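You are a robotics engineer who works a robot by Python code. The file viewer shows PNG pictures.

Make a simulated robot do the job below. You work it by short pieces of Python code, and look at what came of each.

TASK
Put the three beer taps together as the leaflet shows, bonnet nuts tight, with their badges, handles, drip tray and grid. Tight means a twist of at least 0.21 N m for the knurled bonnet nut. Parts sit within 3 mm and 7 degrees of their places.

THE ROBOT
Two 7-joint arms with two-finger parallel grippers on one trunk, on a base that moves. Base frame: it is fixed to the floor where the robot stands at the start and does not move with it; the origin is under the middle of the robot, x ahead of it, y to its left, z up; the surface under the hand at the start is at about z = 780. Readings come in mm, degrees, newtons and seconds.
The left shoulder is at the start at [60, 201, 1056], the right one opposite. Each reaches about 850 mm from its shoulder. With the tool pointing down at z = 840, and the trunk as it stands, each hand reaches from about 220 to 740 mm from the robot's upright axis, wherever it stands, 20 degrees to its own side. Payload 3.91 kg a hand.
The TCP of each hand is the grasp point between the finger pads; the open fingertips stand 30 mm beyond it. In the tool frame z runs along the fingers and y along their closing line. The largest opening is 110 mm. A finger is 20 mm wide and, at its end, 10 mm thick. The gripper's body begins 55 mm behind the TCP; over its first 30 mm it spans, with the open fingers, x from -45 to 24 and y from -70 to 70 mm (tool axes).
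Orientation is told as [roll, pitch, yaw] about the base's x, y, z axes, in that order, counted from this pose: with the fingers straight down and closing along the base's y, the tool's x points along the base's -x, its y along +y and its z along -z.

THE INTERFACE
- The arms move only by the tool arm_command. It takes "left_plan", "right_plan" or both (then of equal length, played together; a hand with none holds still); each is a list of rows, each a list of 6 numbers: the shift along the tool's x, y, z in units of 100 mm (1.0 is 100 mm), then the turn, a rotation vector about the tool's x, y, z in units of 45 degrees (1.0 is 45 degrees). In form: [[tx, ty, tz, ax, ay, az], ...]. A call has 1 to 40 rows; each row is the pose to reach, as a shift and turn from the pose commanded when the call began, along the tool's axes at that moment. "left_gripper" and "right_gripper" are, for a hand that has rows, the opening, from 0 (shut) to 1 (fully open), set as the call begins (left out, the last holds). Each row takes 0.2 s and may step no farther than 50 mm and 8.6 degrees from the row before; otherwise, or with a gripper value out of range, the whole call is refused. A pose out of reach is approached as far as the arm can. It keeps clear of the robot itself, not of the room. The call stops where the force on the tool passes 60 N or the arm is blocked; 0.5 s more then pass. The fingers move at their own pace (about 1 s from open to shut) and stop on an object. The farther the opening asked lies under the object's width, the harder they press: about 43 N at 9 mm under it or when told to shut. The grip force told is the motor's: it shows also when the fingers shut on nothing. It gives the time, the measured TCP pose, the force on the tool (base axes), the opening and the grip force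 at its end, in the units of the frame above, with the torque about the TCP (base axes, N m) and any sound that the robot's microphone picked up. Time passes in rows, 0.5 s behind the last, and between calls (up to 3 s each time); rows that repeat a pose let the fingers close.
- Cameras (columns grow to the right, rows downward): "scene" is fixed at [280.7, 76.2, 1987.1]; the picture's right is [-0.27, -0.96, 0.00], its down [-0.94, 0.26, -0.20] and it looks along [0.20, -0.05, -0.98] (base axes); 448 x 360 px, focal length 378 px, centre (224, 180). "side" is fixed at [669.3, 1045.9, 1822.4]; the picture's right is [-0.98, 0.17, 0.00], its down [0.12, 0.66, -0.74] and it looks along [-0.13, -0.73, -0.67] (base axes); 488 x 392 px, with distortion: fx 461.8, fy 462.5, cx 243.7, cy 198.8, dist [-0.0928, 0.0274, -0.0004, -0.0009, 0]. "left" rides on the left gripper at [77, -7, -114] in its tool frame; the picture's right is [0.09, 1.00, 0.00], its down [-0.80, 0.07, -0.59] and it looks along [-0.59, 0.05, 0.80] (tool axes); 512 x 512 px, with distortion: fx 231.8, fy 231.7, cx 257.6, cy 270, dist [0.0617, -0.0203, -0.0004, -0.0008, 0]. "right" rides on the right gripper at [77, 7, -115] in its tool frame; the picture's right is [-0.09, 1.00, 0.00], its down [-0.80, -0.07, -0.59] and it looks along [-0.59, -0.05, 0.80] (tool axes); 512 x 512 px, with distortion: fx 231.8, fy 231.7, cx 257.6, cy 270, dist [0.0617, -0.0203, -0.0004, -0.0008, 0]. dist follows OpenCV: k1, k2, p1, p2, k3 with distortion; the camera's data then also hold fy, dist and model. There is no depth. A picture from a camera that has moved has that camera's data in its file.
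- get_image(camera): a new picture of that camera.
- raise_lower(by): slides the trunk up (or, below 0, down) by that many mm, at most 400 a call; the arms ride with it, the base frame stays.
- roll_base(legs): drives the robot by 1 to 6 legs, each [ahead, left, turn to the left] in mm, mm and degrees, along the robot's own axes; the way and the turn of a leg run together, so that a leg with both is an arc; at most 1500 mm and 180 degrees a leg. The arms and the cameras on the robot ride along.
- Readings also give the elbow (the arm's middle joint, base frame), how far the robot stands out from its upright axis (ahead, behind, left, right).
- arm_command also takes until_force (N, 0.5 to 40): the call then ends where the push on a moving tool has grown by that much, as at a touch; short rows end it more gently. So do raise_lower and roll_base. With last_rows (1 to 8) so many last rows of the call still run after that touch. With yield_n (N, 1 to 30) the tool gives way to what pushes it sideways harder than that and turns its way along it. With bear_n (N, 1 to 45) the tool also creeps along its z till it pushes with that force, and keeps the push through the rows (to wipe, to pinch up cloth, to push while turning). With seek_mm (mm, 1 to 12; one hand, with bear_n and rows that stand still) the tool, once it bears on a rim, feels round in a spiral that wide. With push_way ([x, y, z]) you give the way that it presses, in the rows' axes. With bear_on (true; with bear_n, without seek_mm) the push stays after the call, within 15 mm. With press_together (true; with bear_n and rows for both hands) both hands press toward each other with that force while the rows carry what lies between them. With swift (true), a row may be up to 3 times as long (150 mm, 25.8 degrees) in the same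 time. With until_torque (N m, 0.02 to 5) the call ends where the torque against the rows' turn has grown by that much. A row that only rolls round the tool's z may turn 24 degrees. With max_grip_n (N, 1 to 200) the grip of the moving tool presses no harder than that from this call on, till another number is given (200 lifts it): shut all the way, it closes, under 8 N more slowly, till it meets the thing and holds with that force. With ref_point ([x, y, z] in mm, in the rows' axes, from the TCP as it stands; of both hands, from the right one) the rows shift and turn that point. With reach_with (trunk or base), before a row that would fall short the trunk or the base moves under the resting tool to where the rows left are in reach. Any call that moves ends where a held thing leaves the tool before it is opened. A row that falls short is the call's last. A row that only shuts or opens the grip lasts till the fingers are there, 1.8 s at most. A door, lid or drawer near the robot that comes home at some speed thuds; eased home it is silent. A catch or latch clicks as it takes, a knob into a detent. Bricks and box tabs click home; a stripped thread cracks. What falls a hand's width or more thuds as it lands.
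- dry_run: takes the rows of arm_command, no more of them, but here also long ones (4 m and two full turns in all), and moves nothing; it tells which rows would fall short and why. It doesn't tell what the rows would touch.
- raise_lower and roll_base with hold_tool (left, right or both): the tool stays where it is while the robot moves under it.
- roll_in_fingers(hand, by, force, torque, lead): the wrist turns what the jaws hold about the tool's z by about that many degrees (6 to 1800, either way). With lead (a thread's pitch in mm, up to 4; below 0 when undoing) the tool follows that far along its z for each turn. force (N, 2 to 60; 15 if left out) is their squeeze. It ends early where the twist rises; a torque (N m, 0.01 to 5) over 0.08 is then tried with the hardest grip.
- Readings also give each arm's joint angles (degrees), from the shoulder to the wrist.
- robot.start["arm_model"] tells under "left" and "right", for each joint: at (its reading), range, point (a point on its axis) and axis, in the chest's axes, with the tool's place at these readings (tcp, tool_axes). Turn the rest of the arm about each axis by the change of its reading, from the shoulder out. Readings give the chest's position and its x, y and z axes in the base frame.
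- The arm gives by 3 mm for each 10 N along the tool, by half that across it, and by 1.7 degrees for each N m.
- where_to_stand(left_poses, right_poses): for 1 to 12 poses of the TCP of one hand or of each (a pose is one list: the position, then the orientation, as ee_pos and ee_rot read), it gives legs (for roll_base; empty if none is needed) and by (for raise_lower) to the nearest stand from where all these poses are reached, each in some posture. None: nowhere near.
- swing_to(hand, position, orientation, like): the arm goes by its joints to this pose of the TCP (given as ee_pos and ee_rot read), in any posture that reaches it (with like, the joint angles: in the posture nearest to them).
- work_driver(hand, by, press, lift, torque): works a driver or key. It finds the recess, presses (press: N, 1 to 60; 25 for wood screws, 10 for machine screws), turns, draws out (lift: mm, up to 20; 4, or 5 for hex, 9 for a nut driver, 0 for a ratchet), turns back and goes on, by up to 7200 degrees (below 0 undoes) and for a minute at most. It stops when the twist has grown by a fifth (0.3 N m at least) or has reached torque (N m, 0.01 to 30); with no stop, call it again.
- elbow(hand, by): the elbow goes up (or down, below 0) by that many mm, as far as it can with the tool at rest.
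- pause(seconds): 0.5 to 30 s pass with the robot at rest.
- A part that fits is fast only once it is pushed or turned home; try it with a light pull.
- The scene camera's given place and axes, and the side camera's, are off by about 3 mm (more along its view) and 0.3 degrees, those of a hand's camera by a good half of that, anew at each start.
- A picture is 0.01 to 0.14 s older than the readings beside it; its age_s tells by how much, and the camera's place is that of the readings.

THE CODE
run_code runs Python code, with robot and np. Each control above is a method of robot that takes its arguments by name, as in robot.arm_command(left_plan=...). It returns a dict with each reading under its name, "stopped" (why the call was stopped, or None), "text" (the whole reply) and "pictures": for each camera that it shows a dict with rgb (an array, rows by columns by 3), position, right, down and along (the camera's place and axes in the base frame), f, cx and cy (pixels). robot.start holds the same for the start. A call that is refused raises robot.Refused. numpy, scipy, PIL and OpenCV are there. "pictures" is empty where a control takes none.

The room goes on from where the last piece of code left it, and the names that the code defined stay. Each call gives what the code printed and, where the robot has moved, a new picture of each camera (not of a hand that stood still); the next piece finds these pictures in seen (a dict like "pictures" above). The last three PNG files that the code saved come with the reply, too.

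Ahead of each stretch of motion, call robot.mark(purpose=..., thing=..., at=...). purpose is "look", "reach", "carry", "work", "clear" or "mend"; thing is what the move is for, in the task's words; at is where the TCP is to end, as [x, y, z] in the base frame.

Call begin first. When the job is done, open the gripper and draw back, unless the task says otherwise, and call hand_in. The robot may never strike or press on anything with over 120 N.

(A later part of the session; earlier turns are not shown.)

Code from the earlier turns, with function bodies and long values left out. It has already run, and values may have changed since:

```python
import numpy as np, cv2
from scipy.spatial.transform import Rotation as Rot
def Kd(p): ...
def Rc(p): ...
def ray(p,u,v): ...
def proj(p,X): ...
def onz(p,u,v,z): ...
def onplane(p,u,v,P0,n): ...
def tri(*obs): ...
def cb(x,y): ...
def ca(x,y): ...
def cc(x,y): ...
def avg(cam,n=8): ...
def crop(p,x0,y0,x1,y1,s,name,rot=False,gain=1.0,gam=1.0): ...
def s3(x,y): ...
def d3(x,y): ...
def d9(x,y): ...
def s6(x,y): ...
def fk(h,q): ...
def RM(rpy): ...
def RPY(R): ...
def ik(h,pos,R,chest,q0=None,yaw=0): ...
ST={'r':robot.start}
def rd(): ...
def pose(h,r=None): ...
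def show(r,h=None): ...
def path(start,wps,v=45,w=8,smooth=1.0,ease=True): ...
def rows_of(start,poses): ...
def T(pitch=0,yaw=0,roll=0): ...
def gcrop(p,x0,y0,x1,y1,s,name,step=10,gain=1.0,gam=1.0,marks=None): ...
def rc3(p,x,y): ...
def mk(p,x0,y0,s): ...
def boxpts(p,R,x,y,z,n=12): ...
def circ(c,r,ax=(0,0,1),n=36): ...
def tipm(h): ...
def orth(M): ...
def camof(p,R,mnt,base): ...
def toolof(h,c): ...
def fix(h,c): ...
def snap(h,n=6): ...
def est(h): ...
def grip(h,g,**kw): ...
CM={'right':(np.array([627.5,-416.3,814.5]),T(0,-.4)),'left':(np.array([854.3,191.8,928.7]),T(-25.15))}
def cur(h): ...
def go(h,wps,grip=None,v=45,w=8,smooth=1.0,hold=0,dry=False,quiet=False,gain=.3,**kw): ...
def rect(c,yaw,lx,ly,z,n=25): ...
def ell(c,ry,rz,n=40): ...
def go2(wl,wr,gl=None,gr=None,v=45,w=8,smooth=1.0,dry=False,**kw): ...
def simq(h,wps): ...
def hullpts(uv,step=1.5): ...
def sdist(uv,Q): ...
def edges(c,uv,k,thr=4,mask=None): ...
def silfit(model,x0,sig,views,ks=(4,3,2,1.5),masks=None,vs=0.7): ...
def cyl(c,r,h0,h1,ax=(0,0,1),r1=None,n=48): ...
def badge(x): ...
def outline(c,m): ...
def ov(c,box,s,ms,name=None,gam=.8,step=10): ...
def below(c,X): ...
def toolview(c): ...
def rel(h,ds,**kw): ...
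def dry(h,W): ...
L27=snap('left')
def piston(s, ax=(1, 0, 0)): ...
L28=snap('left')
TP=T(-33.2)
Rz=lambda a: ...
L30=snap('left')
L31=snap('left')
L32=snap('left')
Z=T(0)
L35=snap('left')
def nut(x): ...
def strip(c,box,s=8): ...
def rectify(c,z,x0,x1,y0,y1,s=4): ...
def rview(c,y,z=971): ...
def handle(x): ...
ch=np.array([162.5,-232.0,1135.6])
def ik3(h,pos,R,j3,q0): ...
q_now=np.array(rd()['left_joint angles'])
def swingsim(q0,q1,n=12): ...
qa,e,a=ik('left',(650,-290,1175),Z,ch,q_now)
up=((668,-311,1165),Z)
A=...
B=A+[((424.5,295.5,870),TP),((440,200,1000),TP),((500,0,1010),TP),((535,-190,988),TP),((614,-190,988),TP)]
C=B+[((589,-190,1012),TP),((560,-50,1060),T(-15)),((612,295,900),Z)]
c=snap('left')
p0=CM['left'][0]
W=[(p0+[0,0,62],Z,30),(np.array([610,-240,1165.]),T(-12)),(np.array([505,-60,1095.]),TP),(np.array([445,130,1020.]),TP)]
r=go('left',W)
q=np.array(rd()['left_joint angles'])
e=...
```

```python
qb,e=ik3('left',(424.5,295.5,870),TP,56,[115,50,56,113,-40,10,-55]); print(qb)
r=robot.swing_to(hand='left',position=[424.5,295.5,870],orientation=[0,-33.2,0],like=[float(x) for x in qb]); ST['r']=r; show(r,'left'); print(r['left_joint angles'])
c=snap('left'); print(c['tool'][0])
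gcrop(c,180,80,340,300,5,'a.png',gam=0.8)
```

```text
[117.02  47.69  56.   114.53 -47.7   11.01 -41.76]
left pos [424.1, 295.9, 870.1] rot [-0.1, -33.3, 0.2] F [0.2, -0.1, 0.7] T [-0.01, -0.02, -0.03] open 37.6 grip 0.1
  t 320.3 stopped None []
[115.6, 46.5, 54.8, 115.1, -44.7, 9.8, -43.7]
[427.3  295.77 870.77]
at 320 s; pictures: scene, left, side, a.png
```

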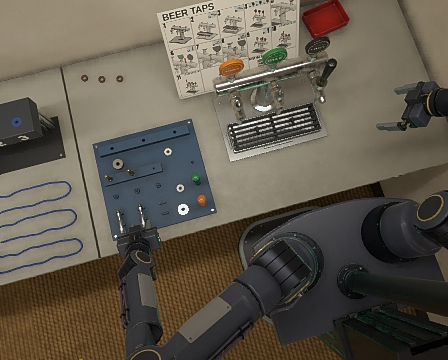

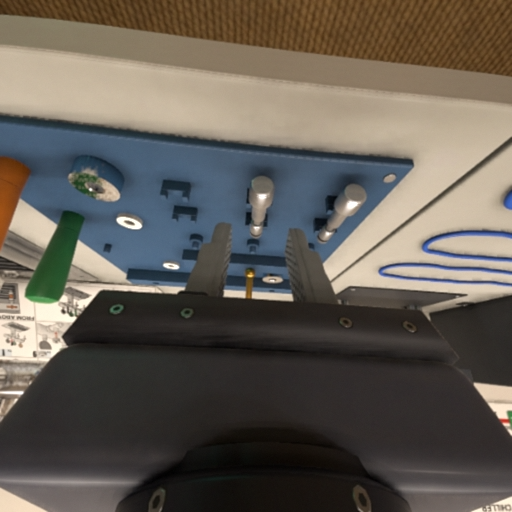

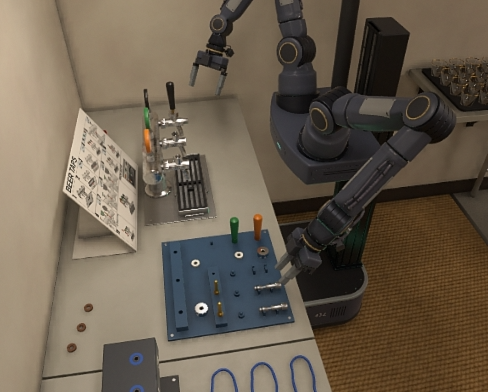

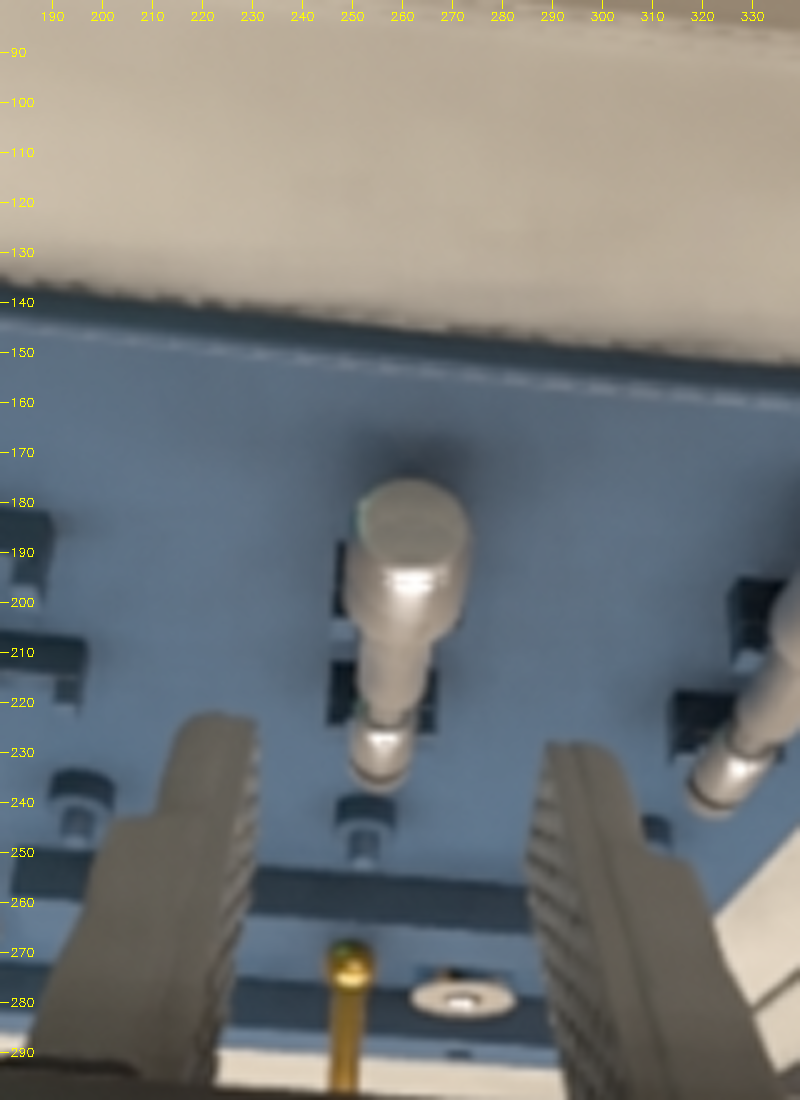

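```python
E=[est('left')[0] for _ in range(3)]; print(E)
x,off,res=silfit(piston,[451.5,295.5,803.5],[3,3,.3],[c]); print(x,off,res, 'rel',x+off[0]-c['tool'][0])
print(onz(c,262.3,185.5,803.5)-c['tool'][0])
gcrop(c,230,160,300,250,10,'a.png',gam=0.8,marks=[a+off[0] for a in piston(x)])
B=[((424.5,295.5,820),TP),((424.5,295.5,870),TP),((440,200,1000),TP),((500,0,1010),TP),((535,-190,988),TP),((614,-190,988),TP),((589,-190,1012),TP),((560,-50,1060),T(-15)),((612,295,900),Z)]
r=dry('left',B)
```

```text
[array([425.7 , 295.83, 870.43]), array([425.7 , 295.83, 870.43]), array([425.7 , 295.83, 870.43])]
[458.97 295.96 803.41] [[ 0.11  0.02 -2.47]] 0.49607309406613354 rel [ 31.77   0.21 -69.83]
[ 12.45   0.56 -67.27]
left hand would fall short: row 9 (row 9: joint 1, 5 at its end (1 is at the shoulder); short by 373.0 mm and 15.0 degrees; another posture of the arm reaches the last pose; with reach_with the robot looks for a place from which the rows are in reach)
at 320 s; pictures: scene, side, a.png
```

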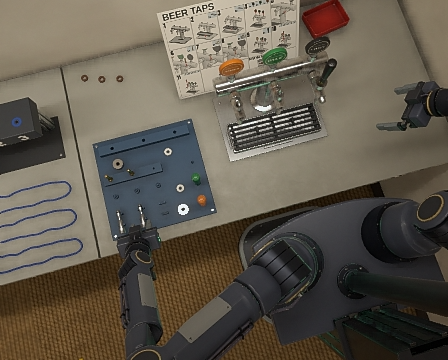

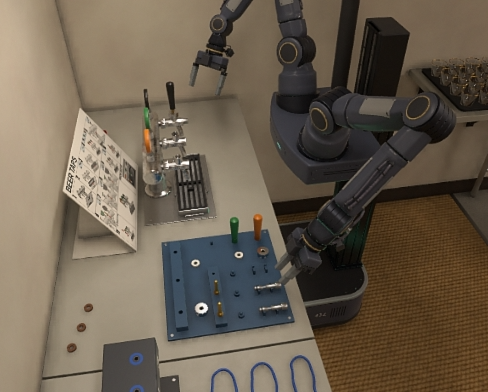

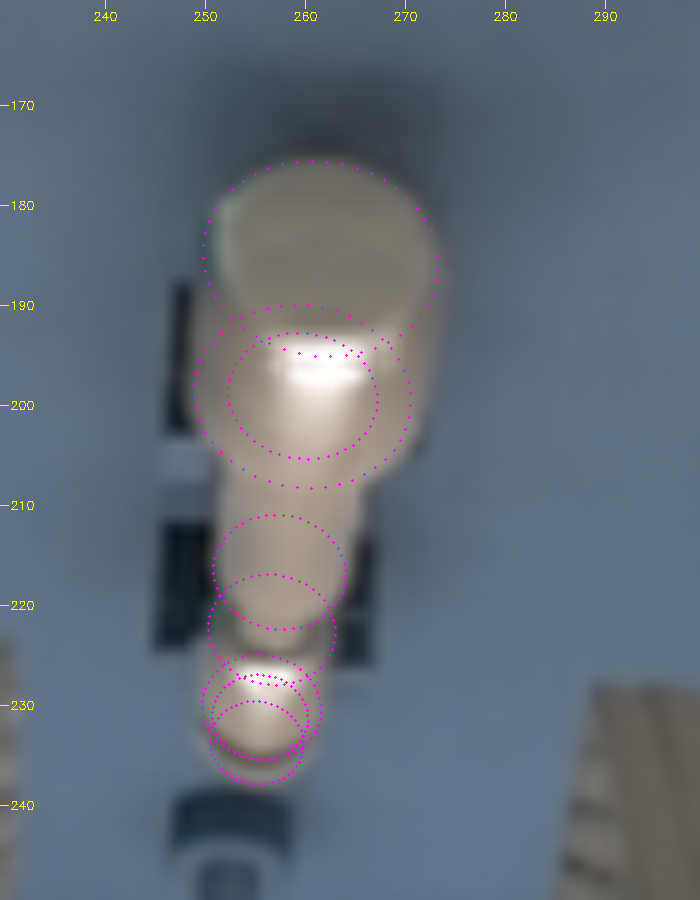

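```python
tail=[((535,-190,988),TP),((614,-190,988),TP),((589,-190,1012),TP),((560,-50,1040),T(-15)),((600,120,980),Z),((612,295,900),Z)]
head=[((424.5,295.5,820),TP),((424.5,295.5,850),TP)]
for mid in ([((480,230,930),TP),((520,100,950),TP)],[((440,230,930),TP)],[((520,260,930),TP),((560,100,950),TP),((535,0,970),TP)],[((500,230,930),T(-20)),((530,60,960),T(-20))]):
    print(mid and [m[0] for m in mid]); r=dry('left',head+mid+tail)
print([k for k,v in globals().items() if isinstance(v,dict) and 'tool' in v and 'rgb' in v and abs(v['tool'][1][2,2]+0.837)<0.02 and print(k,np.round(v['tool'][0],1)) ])
```

```text
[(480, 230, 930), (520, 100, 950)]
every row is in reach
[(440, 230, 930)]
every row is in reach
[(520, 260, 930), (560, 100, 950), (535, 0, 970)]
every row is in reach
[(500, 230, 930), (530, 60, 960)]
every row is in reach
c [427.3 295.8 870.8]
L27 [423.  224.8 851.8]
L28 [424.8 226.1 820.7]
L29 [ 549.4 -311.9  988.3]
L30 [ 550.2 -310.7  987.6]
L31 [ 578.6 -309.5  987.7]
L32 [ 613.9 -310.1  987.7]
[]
at 320 s; pictures: scene, side
```

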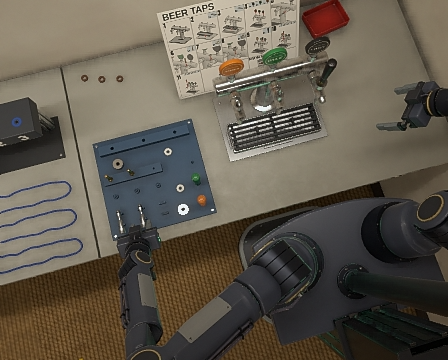

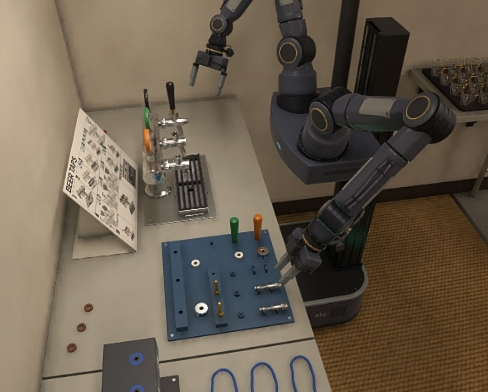

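```python
P2h=c
for nm,v in (('L27',L27),('L28',L28),('now',c)):
    x,off,res=silfit(piston,[451.5,v['tool'][0][1],803.5],[3,3,.3],[v]); print(nm,x,off,res,'rel',x+off[0]-v['tool'][0])
gcrop(L27,220,170,300,290,8,'a.png',gam=0.8); gcrop(L28,220,200,300,320,8,'b.png',gam=0.8)
```

```text
L27 [455.09 225.61 803.41] [[ 0.1   0.04 -1.37]] 0.4173133898854928 rel [ 32.21   0.88 -49.77]
L28 [453.34 225.41 803.44] [[ 0.07 -0.04 -0.39]] 0.715135737862056 rel [ 28.64  -0.77 -17.61]
now [459.33 295.99 803.41] [[ 0.11  0.01 -2.8 ]] 0.4829552742357066 rel [ 32.14   0.23 -70.16]
at 320 s; pictures: a.png, b.png
```

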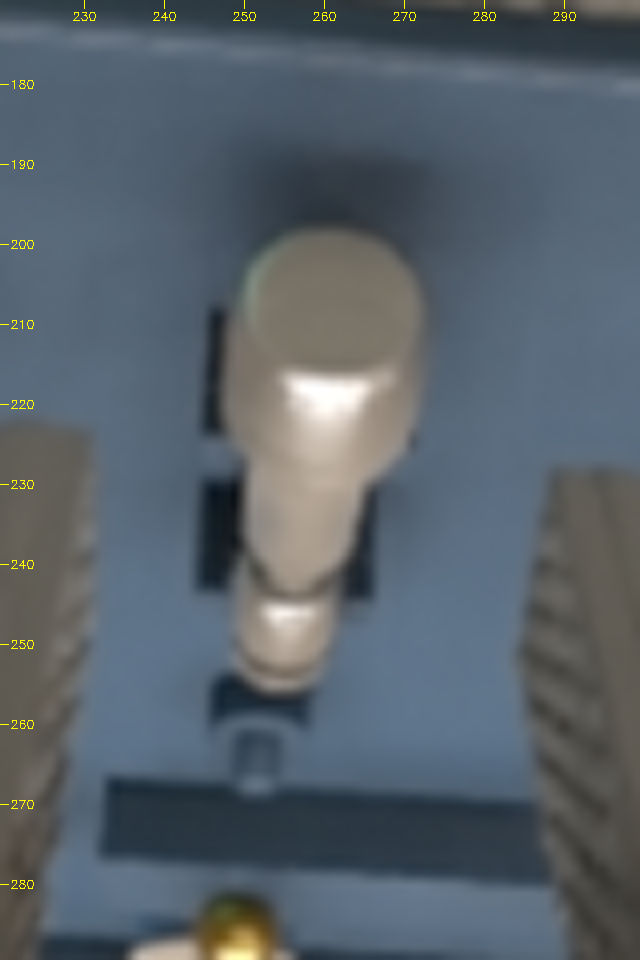

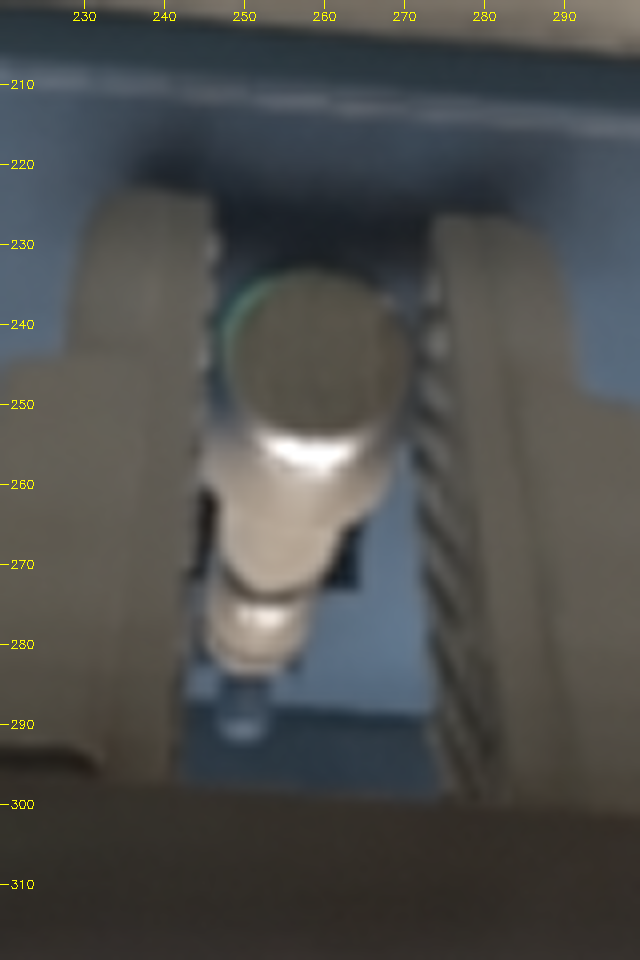

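```python
print(onz(L27,261.5,207.5,803.5)-L27['tool'][0], onz(L28,259,243.5,803.5)-L28['tool'][0])
r=rel('left',[(0.6,0.4,-35,20),(0.6,0.4,-49.5,8)],until_force=5)
c=snap('left'); print(c['tool'][0]); print(r['left_joint angles'])
gcrop(c,220,200,300,320,8,'b.png',gam=0.8)
```

```text
[ 12.44   1.23 -48.32] [  8.77  -0.02 -17.17]
left pos [426.1, 296.0, 819.0] rot [-0.1, -33.3, 0.2] F [0.3, 0.0, -0.5] T [0.0, -0.02, -0.01] open 37.6 grip 0.1
  t 322.7 stopped None ["left joints allow a turn about the tool's z of: [150.0, -330.0]"]
  est-cmd [-0.14  0.14 -1.01] [-0.01 -0.06 -0.05]
[426.23 296.74 820.84]
[109.8, 52.5, 46.0, 111.5, -47.4, 4.5, -44.6]
at 323 s; pictures: scene, left, side, b.png
```

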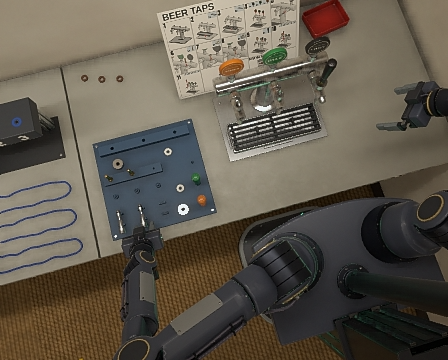

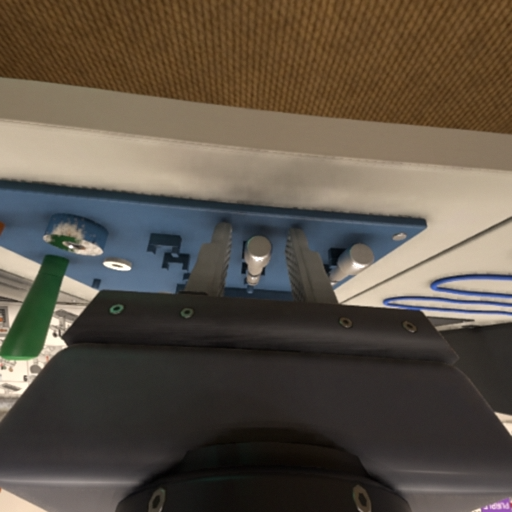

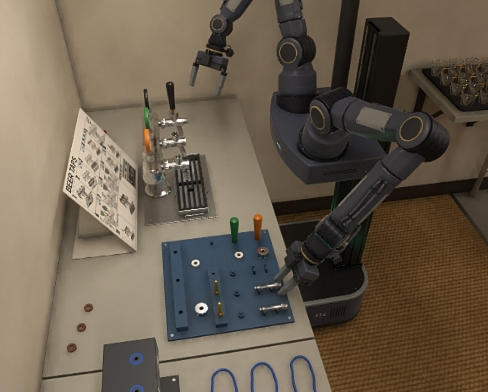

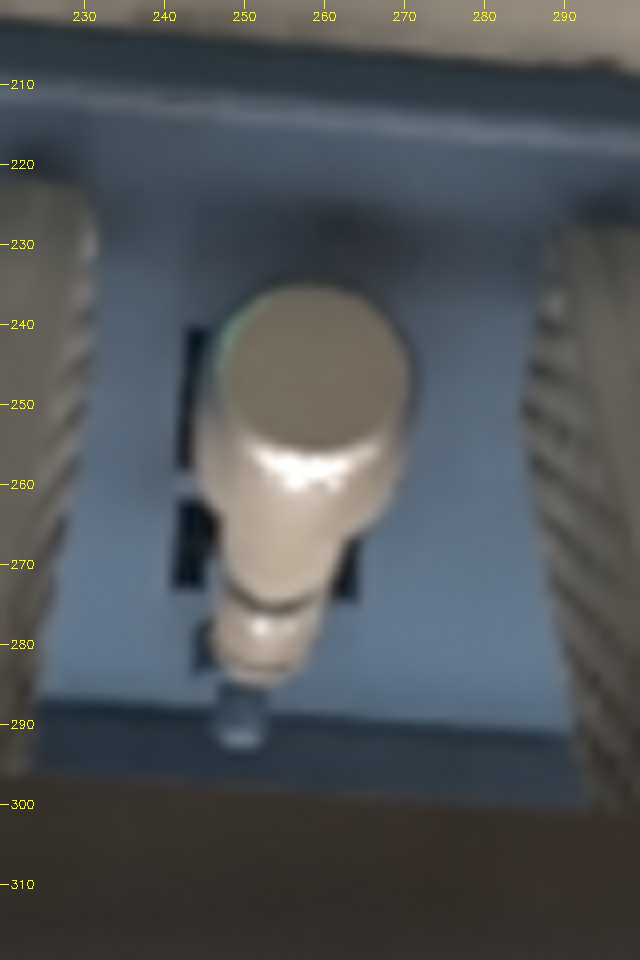

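```python
r=grip('left',0.0,max_grip_n=45)
c=snap('left'); P2g=c; gcrop(c,220,200,300,320,8,'b.png',gam=0.8)
CM['left']=est('left'); p0=CM['left'][0]; print(p0)
W=[(p0+[0,0,28],TP,18),(np.array([480,230,935.]),TP),(np.array([518,100,952.]),TP),(np.array([530,-120,985.]),TP),(np.array([540,-190.6,988.]),TP,25)]
r=go('left',W,dry=True)
r=dry('left',[w[:2] for w in W]+tail[1:])
```

```text
left pos [425.8, 296.3, 819.3] rot [-0.2, -33.2, 0.2] F [0.4, -0.2, 0.0] T [-0.01, 0.06, 0.03] open 17.2 grip 42.9
  t 323.4 stopped None ["left joints allow a turn about the tool's z of: [150.0, -330.0]"]
[425.88 296.64 820.23]
17 every row is in reach
every row is in reach
at 323 s; pictures: scene, left, side, b.png
```

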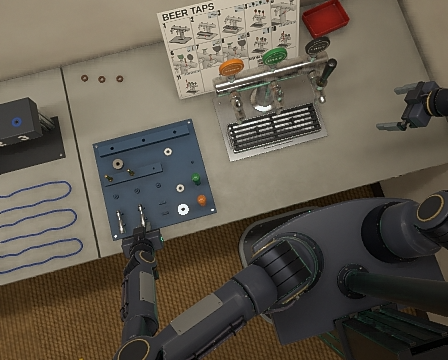

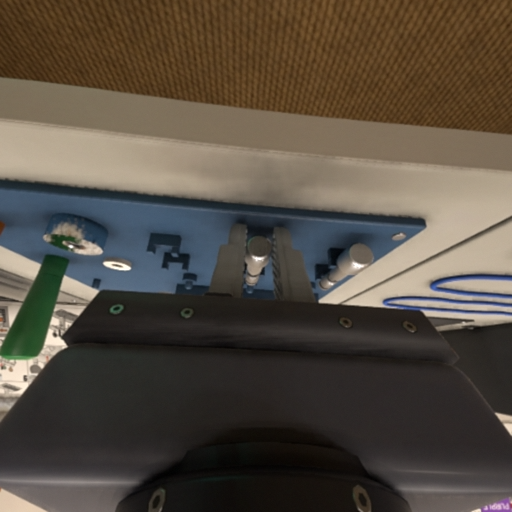

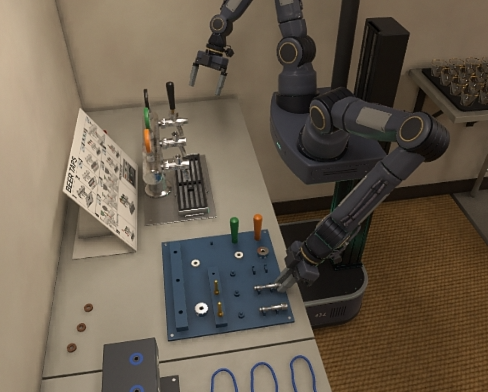

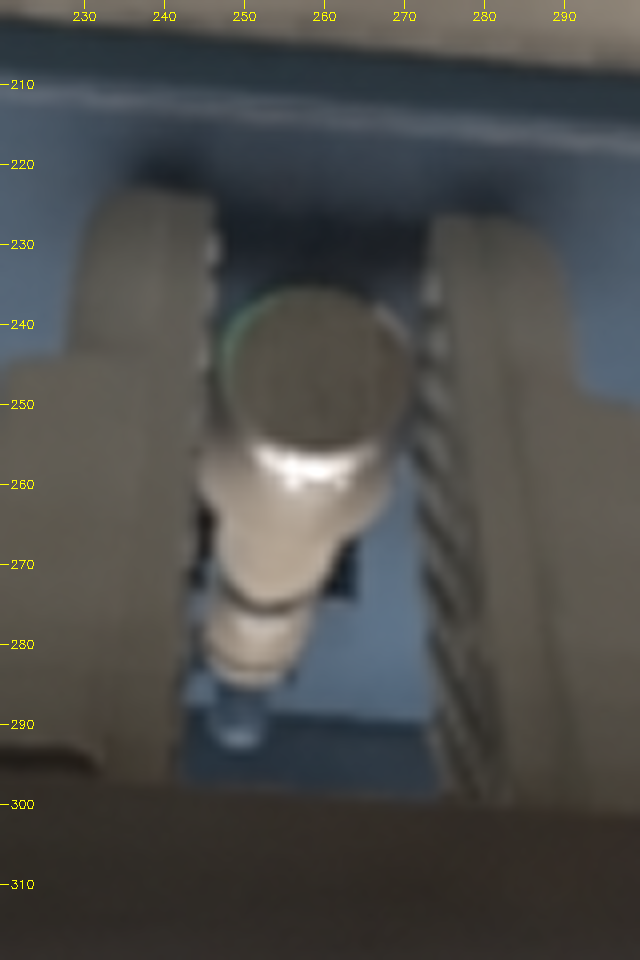

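```python
robot.mark(purpose='carry',thing='piston of the middle tap',at=[614,-190.6,987])
W[-1]=(np.array([541,-190.6,986.8]),TP,25)
r=go('left',W); print(r['left_joint angles'])
c=snap('left'); print(c['tool'][0]); 
gcrop(c,220,230,290,300,12,'a.png',gam=0.8,step=5); gcrop(L30,220,230,290,300,12,'b.png',gam=0.8,step=5)
```

```text
left pos [539.6, -194.4, 985.4] rot [0.1, -32.9, -0.3] F [1.3, -1.2, 0.0] T [-0.01, 0.03, 0.0] open 17.2 grip 42.2
  t 328.0 stopped None ["left joints allow a turn about the tool's z of: [120.0, -230.0]"]
  est-cmd [-0.85 -3.16 -0.6 ] [ 0.15  0.19 -0.28]
[-22.8, 38.3, 17.2, 132.2, 78.5, -44.5, -54.8]
[ 540.69 -193.11  987.  ]
at 328 s; pictures: scene, left, side, a.png, b.png
```

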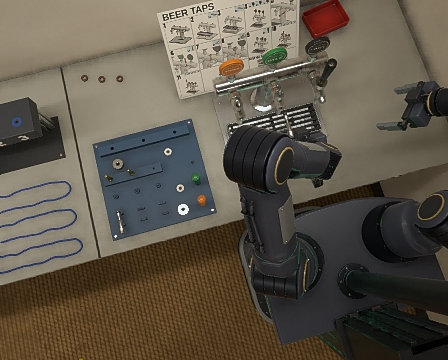

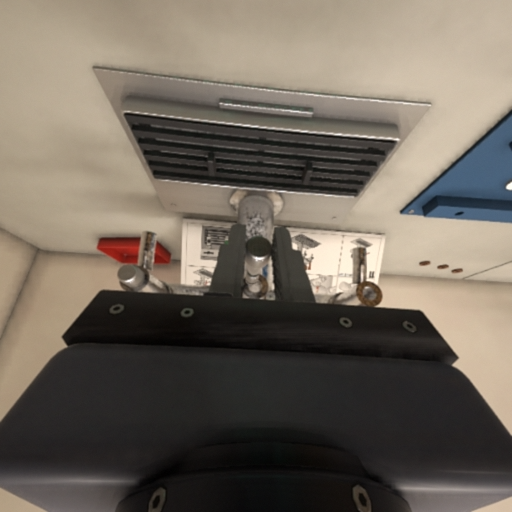

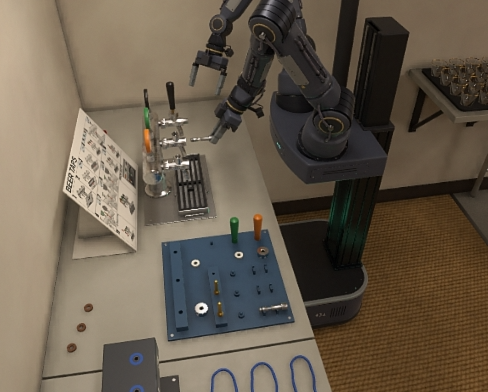

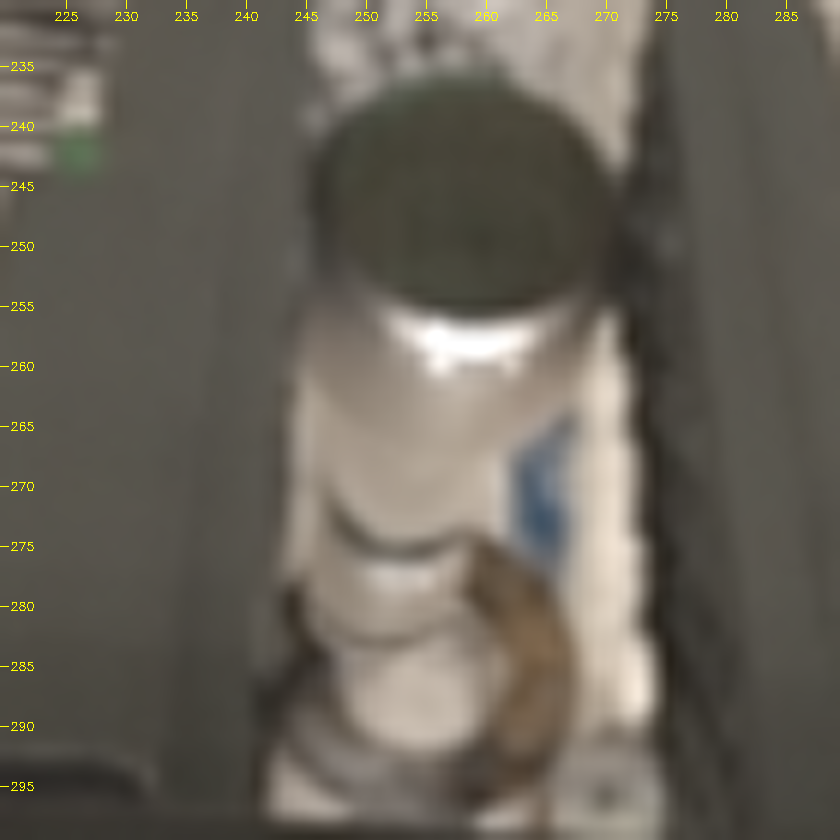

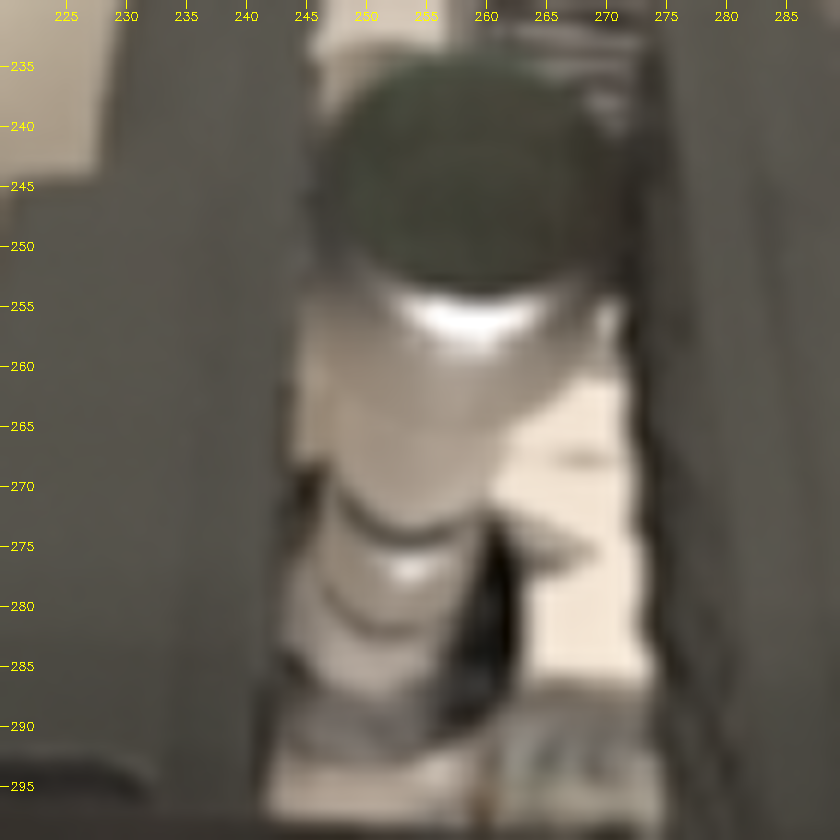

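```python
def onx(c,u,v,x): return onplane(c,u,v,np.array([x,0,0.]),np.array([1.,0,0]))
for nm,v,m,ring,hd in (('L30',L30,(251.5,280.6),(252.3,276.3),(259,244)),('now',c,(255.3,285.7),(251.6,277.2),(258.6,245.8))):
    t=v['tool'][0]; M=onx(v,*m,640.5); Rg=onx(v,*ring,t[0]+78); Hd=onx(v,*hd,t[0]+10)
    print(nm,t,'mouth',M,'ring',Rg,'head',Hd,'mouth-ring',M-Rg)
M=onx(c,255.3,285.7,640.5)
gcrop(c,220,250,290,300,14,'a.png',gam=0.8,step=5,marks=[cyl(M,13,0,0.1,(1,0,0)),cyl(M,7,0,0.1,(1,0,0))])
```

```text
L30 [ 550.22 -310.69  987.6 ] mouth [ 640.5  -310.31  970.34] ring [ 628.22 -310.35  969.99] head [ 560.22 -310.34  970.17] mouth-ring [12.28  0.03  0.35]
now [ 540.69 -193.11  987.  ] mouth [ 640.5  -190.1   971.76] ring [ 618.69 -194.93  970.19] head [ 550.69 -193.16  970.9 ] mouth-ring [21.81  4.84  1.56]
at 328 s; pictures: a.png
```

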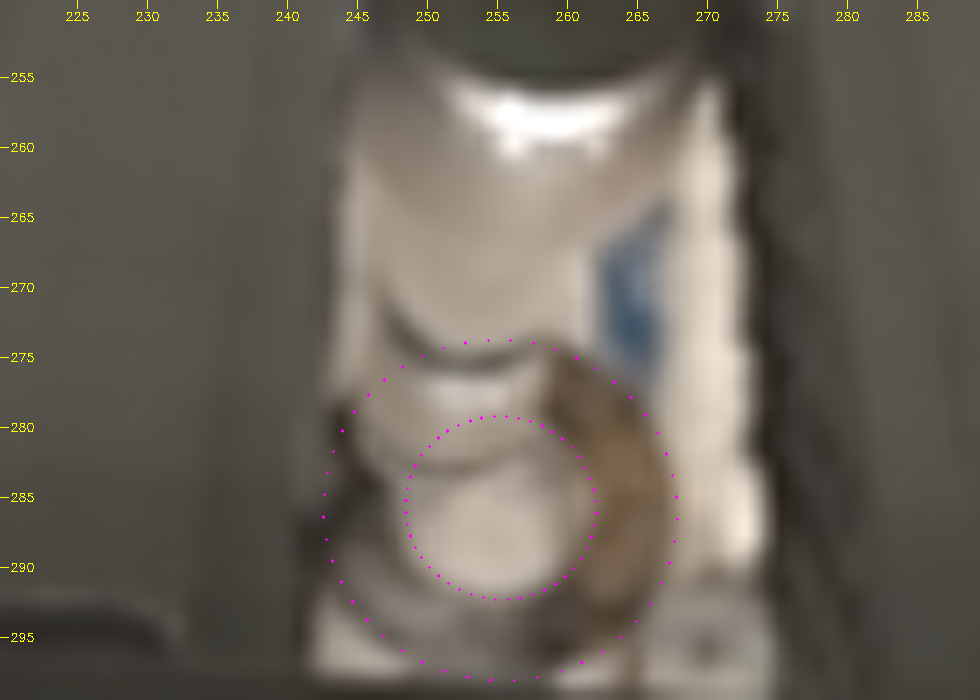

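```python
for v in (L30,L31,L32,c): print(np.degrees(Rot.from_matrix(v['tool'][1]@TP.T).as_rotvec()))
CM['left']=est('left'); p,R=CM['left']; print(p,np.degrees(Rot.from_matrix(R@TP.T).as_rotvec()))
R2=Rot.from_rotvec(np.radians([0,-0.3,1.0])).as_matrix()@R
r=go('left',[(p+[8.5,2.9,0.7],R2,6)])
c=snap('left'); t=c['tool'][0]; print(t,np.degrees(Rot.from_matrix(c['tool'][1]@TP.T).as_rotvec()))
gcrop(c,220,250,290,300,14,'a.png',gam=0.8,step=5)
```

```text
[ 0.18 -0.01  0.83]
[0.03 0.11 0.52]
[0.25 0.31 0.43]
[ 0.21  0.08 -0.32]
[ 540.15 -193.76  986.2 ] [ 0.15  0.19 -0.28]
left pos [548.7, -188.1, 985.0] rot [0.0, -33.2, 0.5] F [-0.1, -0.2, -1.1] T [-0.01, 0.02, -0.03] open 17.2 grip 42.2
  t 329.2 stopped None ["left joints allow a turn about the tool's z of: [120.0, -230.0]"]
  est-cmd [ 0.4   2.29 -1.76] [-0.15  0.08 -0.16]
[ 549.4  -189.04  985.29] [-0.01 -0.06  0.62]
at 329 s; pictures: scene, left, side, a.png
```

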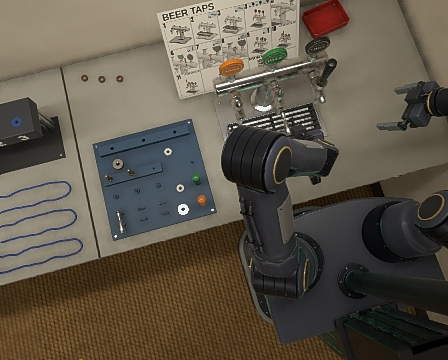

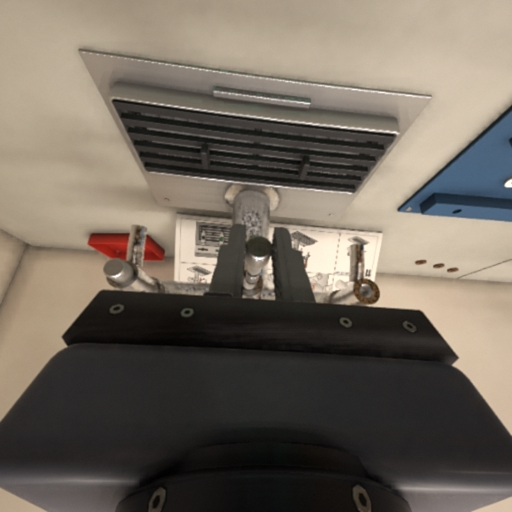

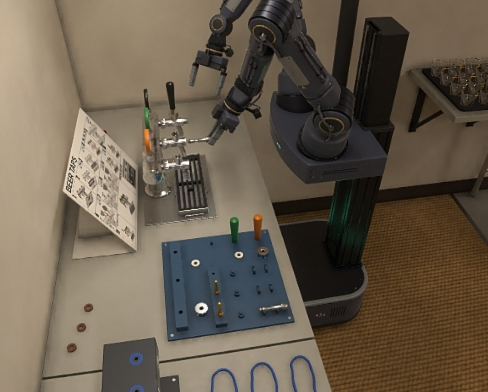

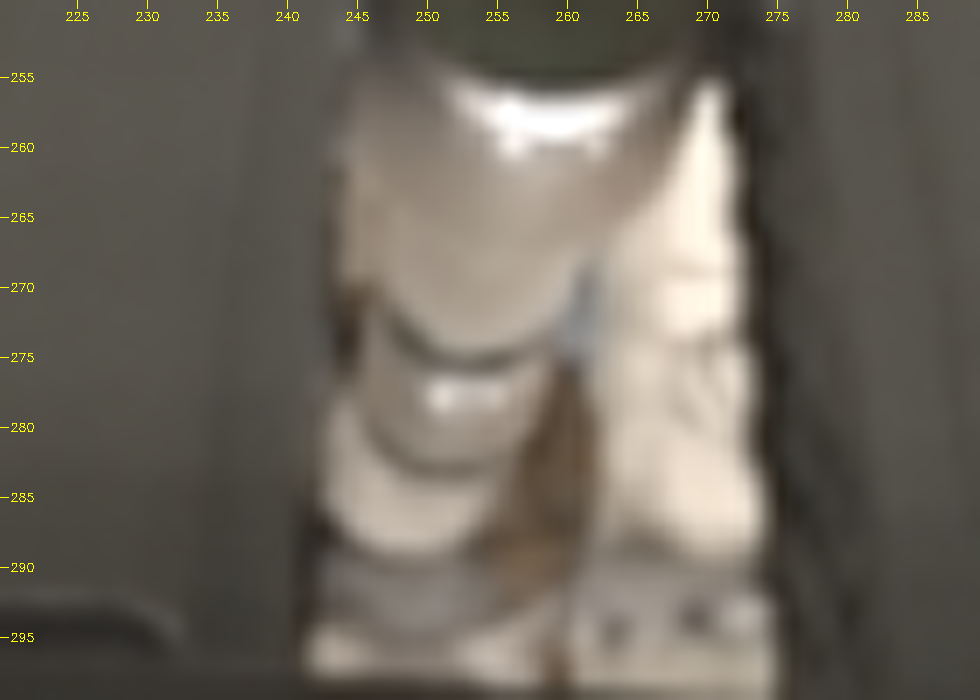

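```python
robot.mark(purpose='work',thing='piston of the middle tap',at=[614,-190,986.5])
r=rel('left',[(4,-0.7,0.7,4),(55,-0.7,0.7,5),(72,-0.7,0.7,3)],until_force=10)
c=snap('left'); t=c['tool'][0]; print(t,np.degrees(Rot.from_matrix(c['tool'][1]@TP.T).as_rotvec()))
gcrop(c,220,215,290,300,10,'a.png',gam=0.8,step=5); gcrop(L32,220,215,290,300,10,'b.png',gam=0.8,step=5)
```

```text
left pos [612.8, -190.7, 985.8] rot [-0.1, -33.4, 0.8] F [-1.8, -1.6, -1.6] T [-0.04, 0.08, -0.16] open 17.4 grip 42.6
  t 333.4 stopped stopped in row 18 (left hand): the force on the tool changed by as much as was asked; the commanded pose now lies on the row's line, as far along as the tool got ["left joints allow a turn about the tool's z of: [100.0, -240.0]", "stopped in row 18 (left hand): the force on the tool changed by as much as was asked; the commanded pose now lies on the row's line, as far along as the tool got"]
  est-cmd [-7.95 -1.27  0.53] [-0.08 -0.16  0.17]
[ 613.4  -190.39  986.96] [-0.09 -0.19  0.72]
at 333 s; pictures: scene, left, side, a.png, b.png
```

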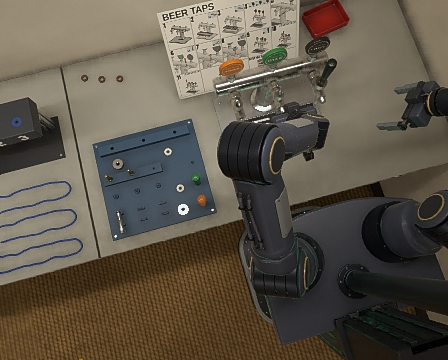

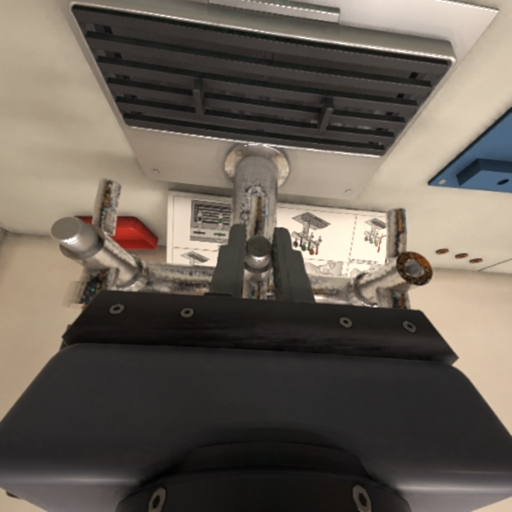

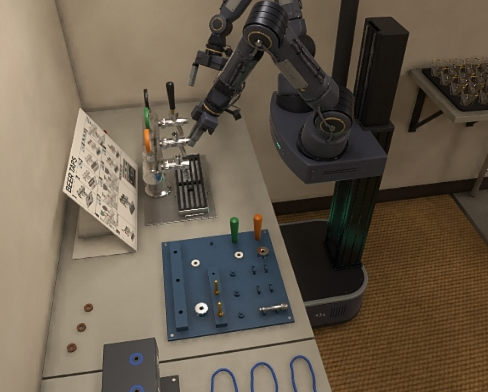

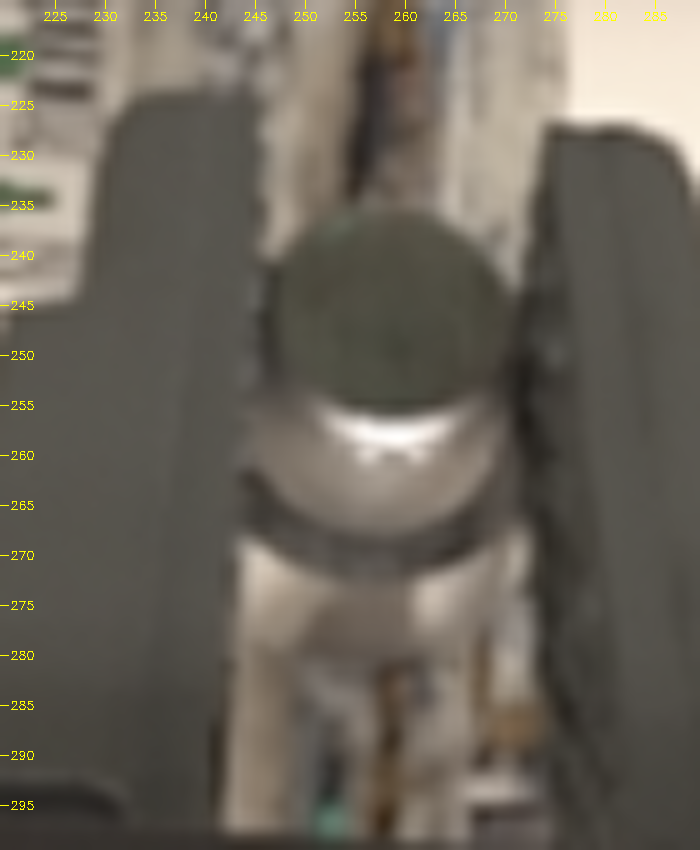

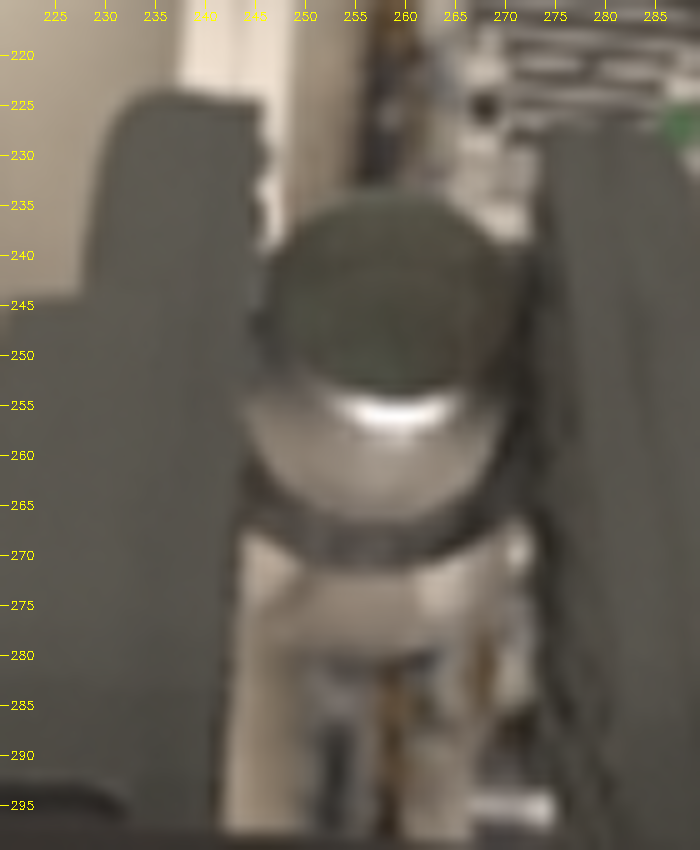

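```python
CM['left']=est('left'); p0=CM['left'][0]
W=[(p0+[-25,0,25],TP,25),(np.array([560,-50,1035.]),T(-18)),(np.array([598,130,975.]),Z),(np.array([612,280,920.]),Z),(np.array([612.4,295.2,895.]),Z,25)]
r=dry('left',[w[:2] for w in W]+[((612.4,295.2,860),Z),((612.4,295.2,930),Z),((640,0,1090),Z),((671,-190,1094),Z)])
ok='every row' in r['text']
if ok:
    robot.mark(purpose='clear',thing='piston of the middle tap',at=[float(x) for x in p0+[-25,0,25]])
    r=rel('left',[(-1.0,0,0)],grip=0.27,hold=2)
    CM['left']=est('left')
    robot.mark(purpose='reach',thing='lever of the middle tap',at=[612.4,295.2,862])
    r=go('left',W); print(r['left_joint angles'])
    c=snap('left'); print(c['tool'][0]); gcrop(c,220,170,300,290,8,'a.png',gam=0.8,step=5)
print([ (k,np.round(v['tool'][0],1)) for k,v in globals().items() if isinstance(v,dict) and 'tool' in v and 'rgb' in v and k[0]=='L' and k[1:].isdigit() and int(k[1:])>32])
```

```text
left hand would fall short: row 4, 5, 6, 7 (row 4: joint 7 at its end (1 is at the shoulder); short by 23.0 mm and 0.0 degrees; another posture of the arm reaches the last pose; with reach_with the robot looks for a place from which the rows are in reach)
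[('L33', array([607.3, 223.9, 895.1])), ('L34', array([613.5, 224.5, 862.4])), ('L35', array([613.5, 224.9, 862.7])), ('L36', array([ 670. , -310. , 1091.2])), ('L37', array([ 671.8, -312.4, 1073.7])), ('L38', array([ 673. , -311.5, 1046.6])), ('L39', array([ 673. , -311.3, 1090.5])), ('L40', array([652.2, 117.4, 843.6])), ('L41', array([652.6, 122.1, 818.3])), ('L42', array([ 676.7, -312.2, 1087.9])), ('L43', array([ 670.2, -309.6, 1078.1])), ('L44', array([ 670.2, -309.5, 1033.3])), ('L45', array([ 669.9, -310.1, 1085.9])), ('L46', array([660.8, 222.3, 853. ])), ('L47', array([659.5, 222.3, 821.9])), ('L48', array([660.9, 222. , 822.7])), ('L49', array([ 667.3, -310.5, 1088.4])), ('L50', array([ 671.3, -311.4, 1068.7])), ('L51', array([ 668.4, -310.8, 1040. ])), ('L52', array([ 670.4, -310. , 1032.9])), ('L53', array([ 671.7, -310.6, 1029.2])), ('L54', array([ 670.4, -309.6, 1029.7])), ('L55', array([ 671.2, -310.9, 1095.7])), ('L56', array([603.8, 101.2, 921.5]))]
at 333 s; pictures: scene, side
```

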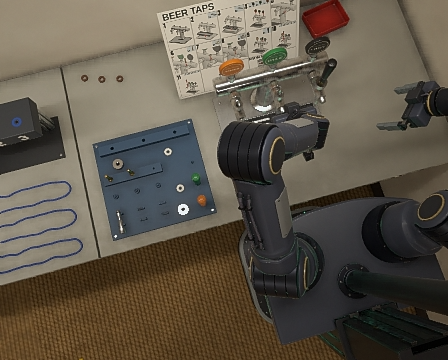

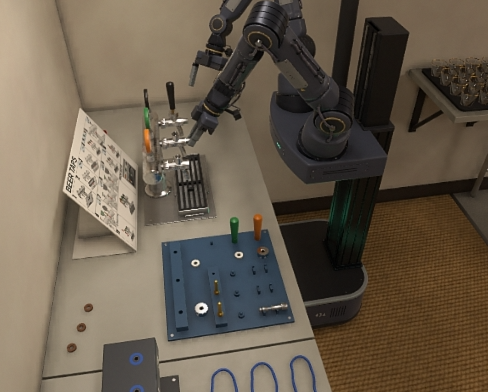

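```python
Y25=T(0,25)
W=[(p0+[-25,0,25],TP,25),(np.array([560,-50,1035.]),T(-18,6)),(np.array([598,130,975.]),T(0,18)),(np.array([612,280,920.]),Y25),(np.array([612.4,295.2,895.]),Y25,25)]
r=dry('left',[w[:2] for w in W]+[((612.4,295.2,860),Y25),((612.4,295.2,930),Y25),((640,0,1090),Z),((671,-190,1094),Z)])
ok='every row' in r['text']
if ok:
    robot.mark(purpose='clear',thing='piston of the middle tap',at=[float(x) for x in p0+[-25,0,25]])
    r=rel('left',[(-1.0,0,0)],grip=0.27,hold=2)
    CM['left']=est('left')
    robot.mark(purpose='reach',thing='lever of the middle tap',at=[612.4,295.2,862])
    r=go('left',W); print(r['left_joint angles'])
    c=snap('left'); print(c['tool'][0]); gcrop(c,220,170,300,290,8,'a.png',gam=0.8,step=5)
```

```text
every row is in reach
left pos [611.2, -188.3, 987.4] rot [0.1, -33.5, 0.8] F [0.3, 0.0, -0.8] T [0.0, 0.01, 0.01] open 29.5 grip 0.1
  t 334.7 stopped None ["left joints allow a turn about the tool's z of: [100.0, -240.0]"]
  est-cmd [-0.69  2.13  1.68] [ 0.15 -0.06  0.02]
left pos [613.0, 295.9, 895.5] rot [0.1, 0.1, 25.0] F [-0.6, 0.1, 0.6] T [0.02, 0.03, -0.04] open 29.5 grip 0.0
  t 338.9 stopped None ["left joints allow a turn about the tool's z of: [10.0, -350.0]"]
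  est-cmd [0.22 1.28 0.49] [0.06 0.14 0.01]
[57.4, 48.7, 32.6, 76.6, 130.4, -57.1, -165.1]
[612.24 297.05 895.49]
at 339 s; pictures: scene, left, side, a.png
```

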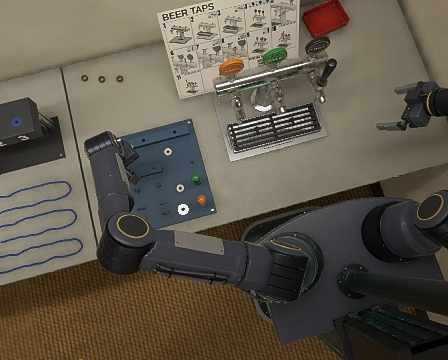

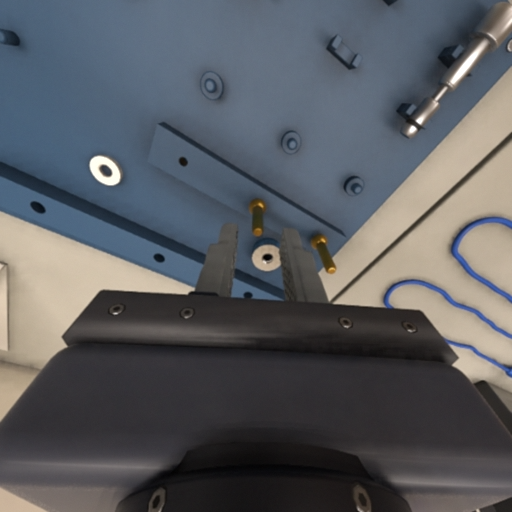

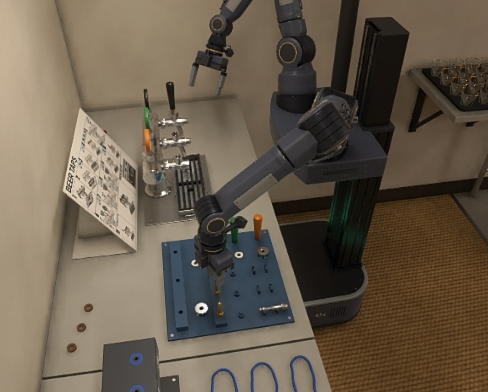

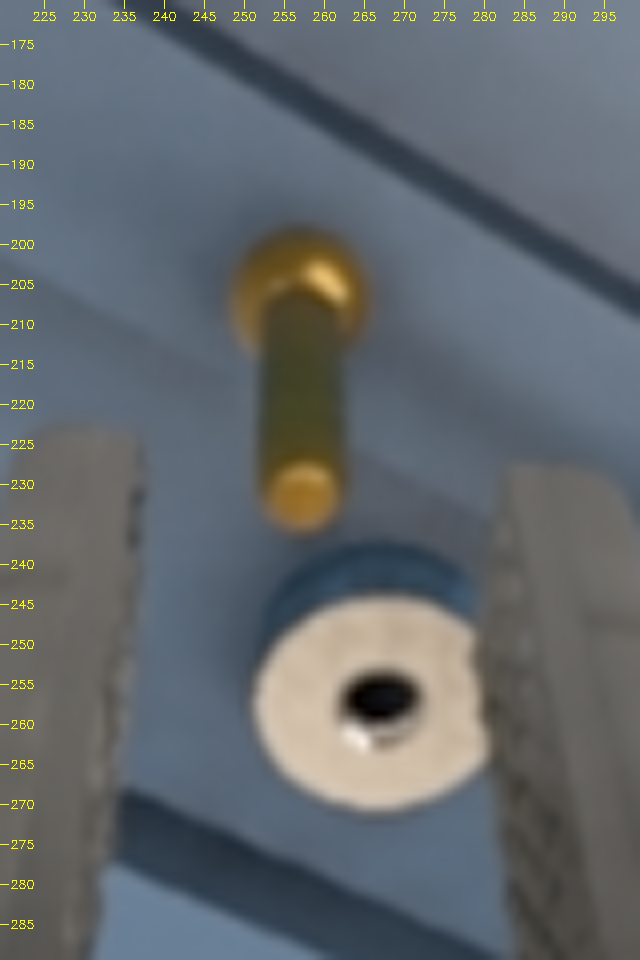

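```python
t=c['tool'][0]
a=onz(c,257,206.5,810)-t; b=onz(c,257.3,231.3,858.5)-t; print(a,b)
d=(a+b)/2
r=rel('left',[(0.6*d[0],0.6*d[1],-8,12),(0.6*d[0],0.6*d[1],-33.3,15)],until_force=5)
c=snap('left'); t=c['tool'][0]; print(t,r['left_joint angles']); gcrop(c,220,190,300,290,8,'a.png',gam=0.8,step=5); gcrop(L35,220,190,300,290,8,'b.png',gam=0.8,step=5)
```

```text
[ -1.06  -1.68 -85.49] [ -1.32  -1.67 -36.99]
left pos [610.7, 293.5, 863.2] rot [0.1, 0.1, 25.0] F [-0.4, -0.2, -0.7] T [0.01, -0.02, 0.0] open 29.5 grip 0.0
  t 340.7 stopped None ["left joints allow a turn about the tool's z of: [10.0, -350.0]"]
  est-cmd [-0.55 -1.84  0.79] [-0.01  0.    0.02]
[612.01 293.75 862.77] [57.4, 52.3, 31.2, 76.4, 128.1, -53.9, -163.8]
at 341 s; pictures: scene, left, side, a.png, b.png
```

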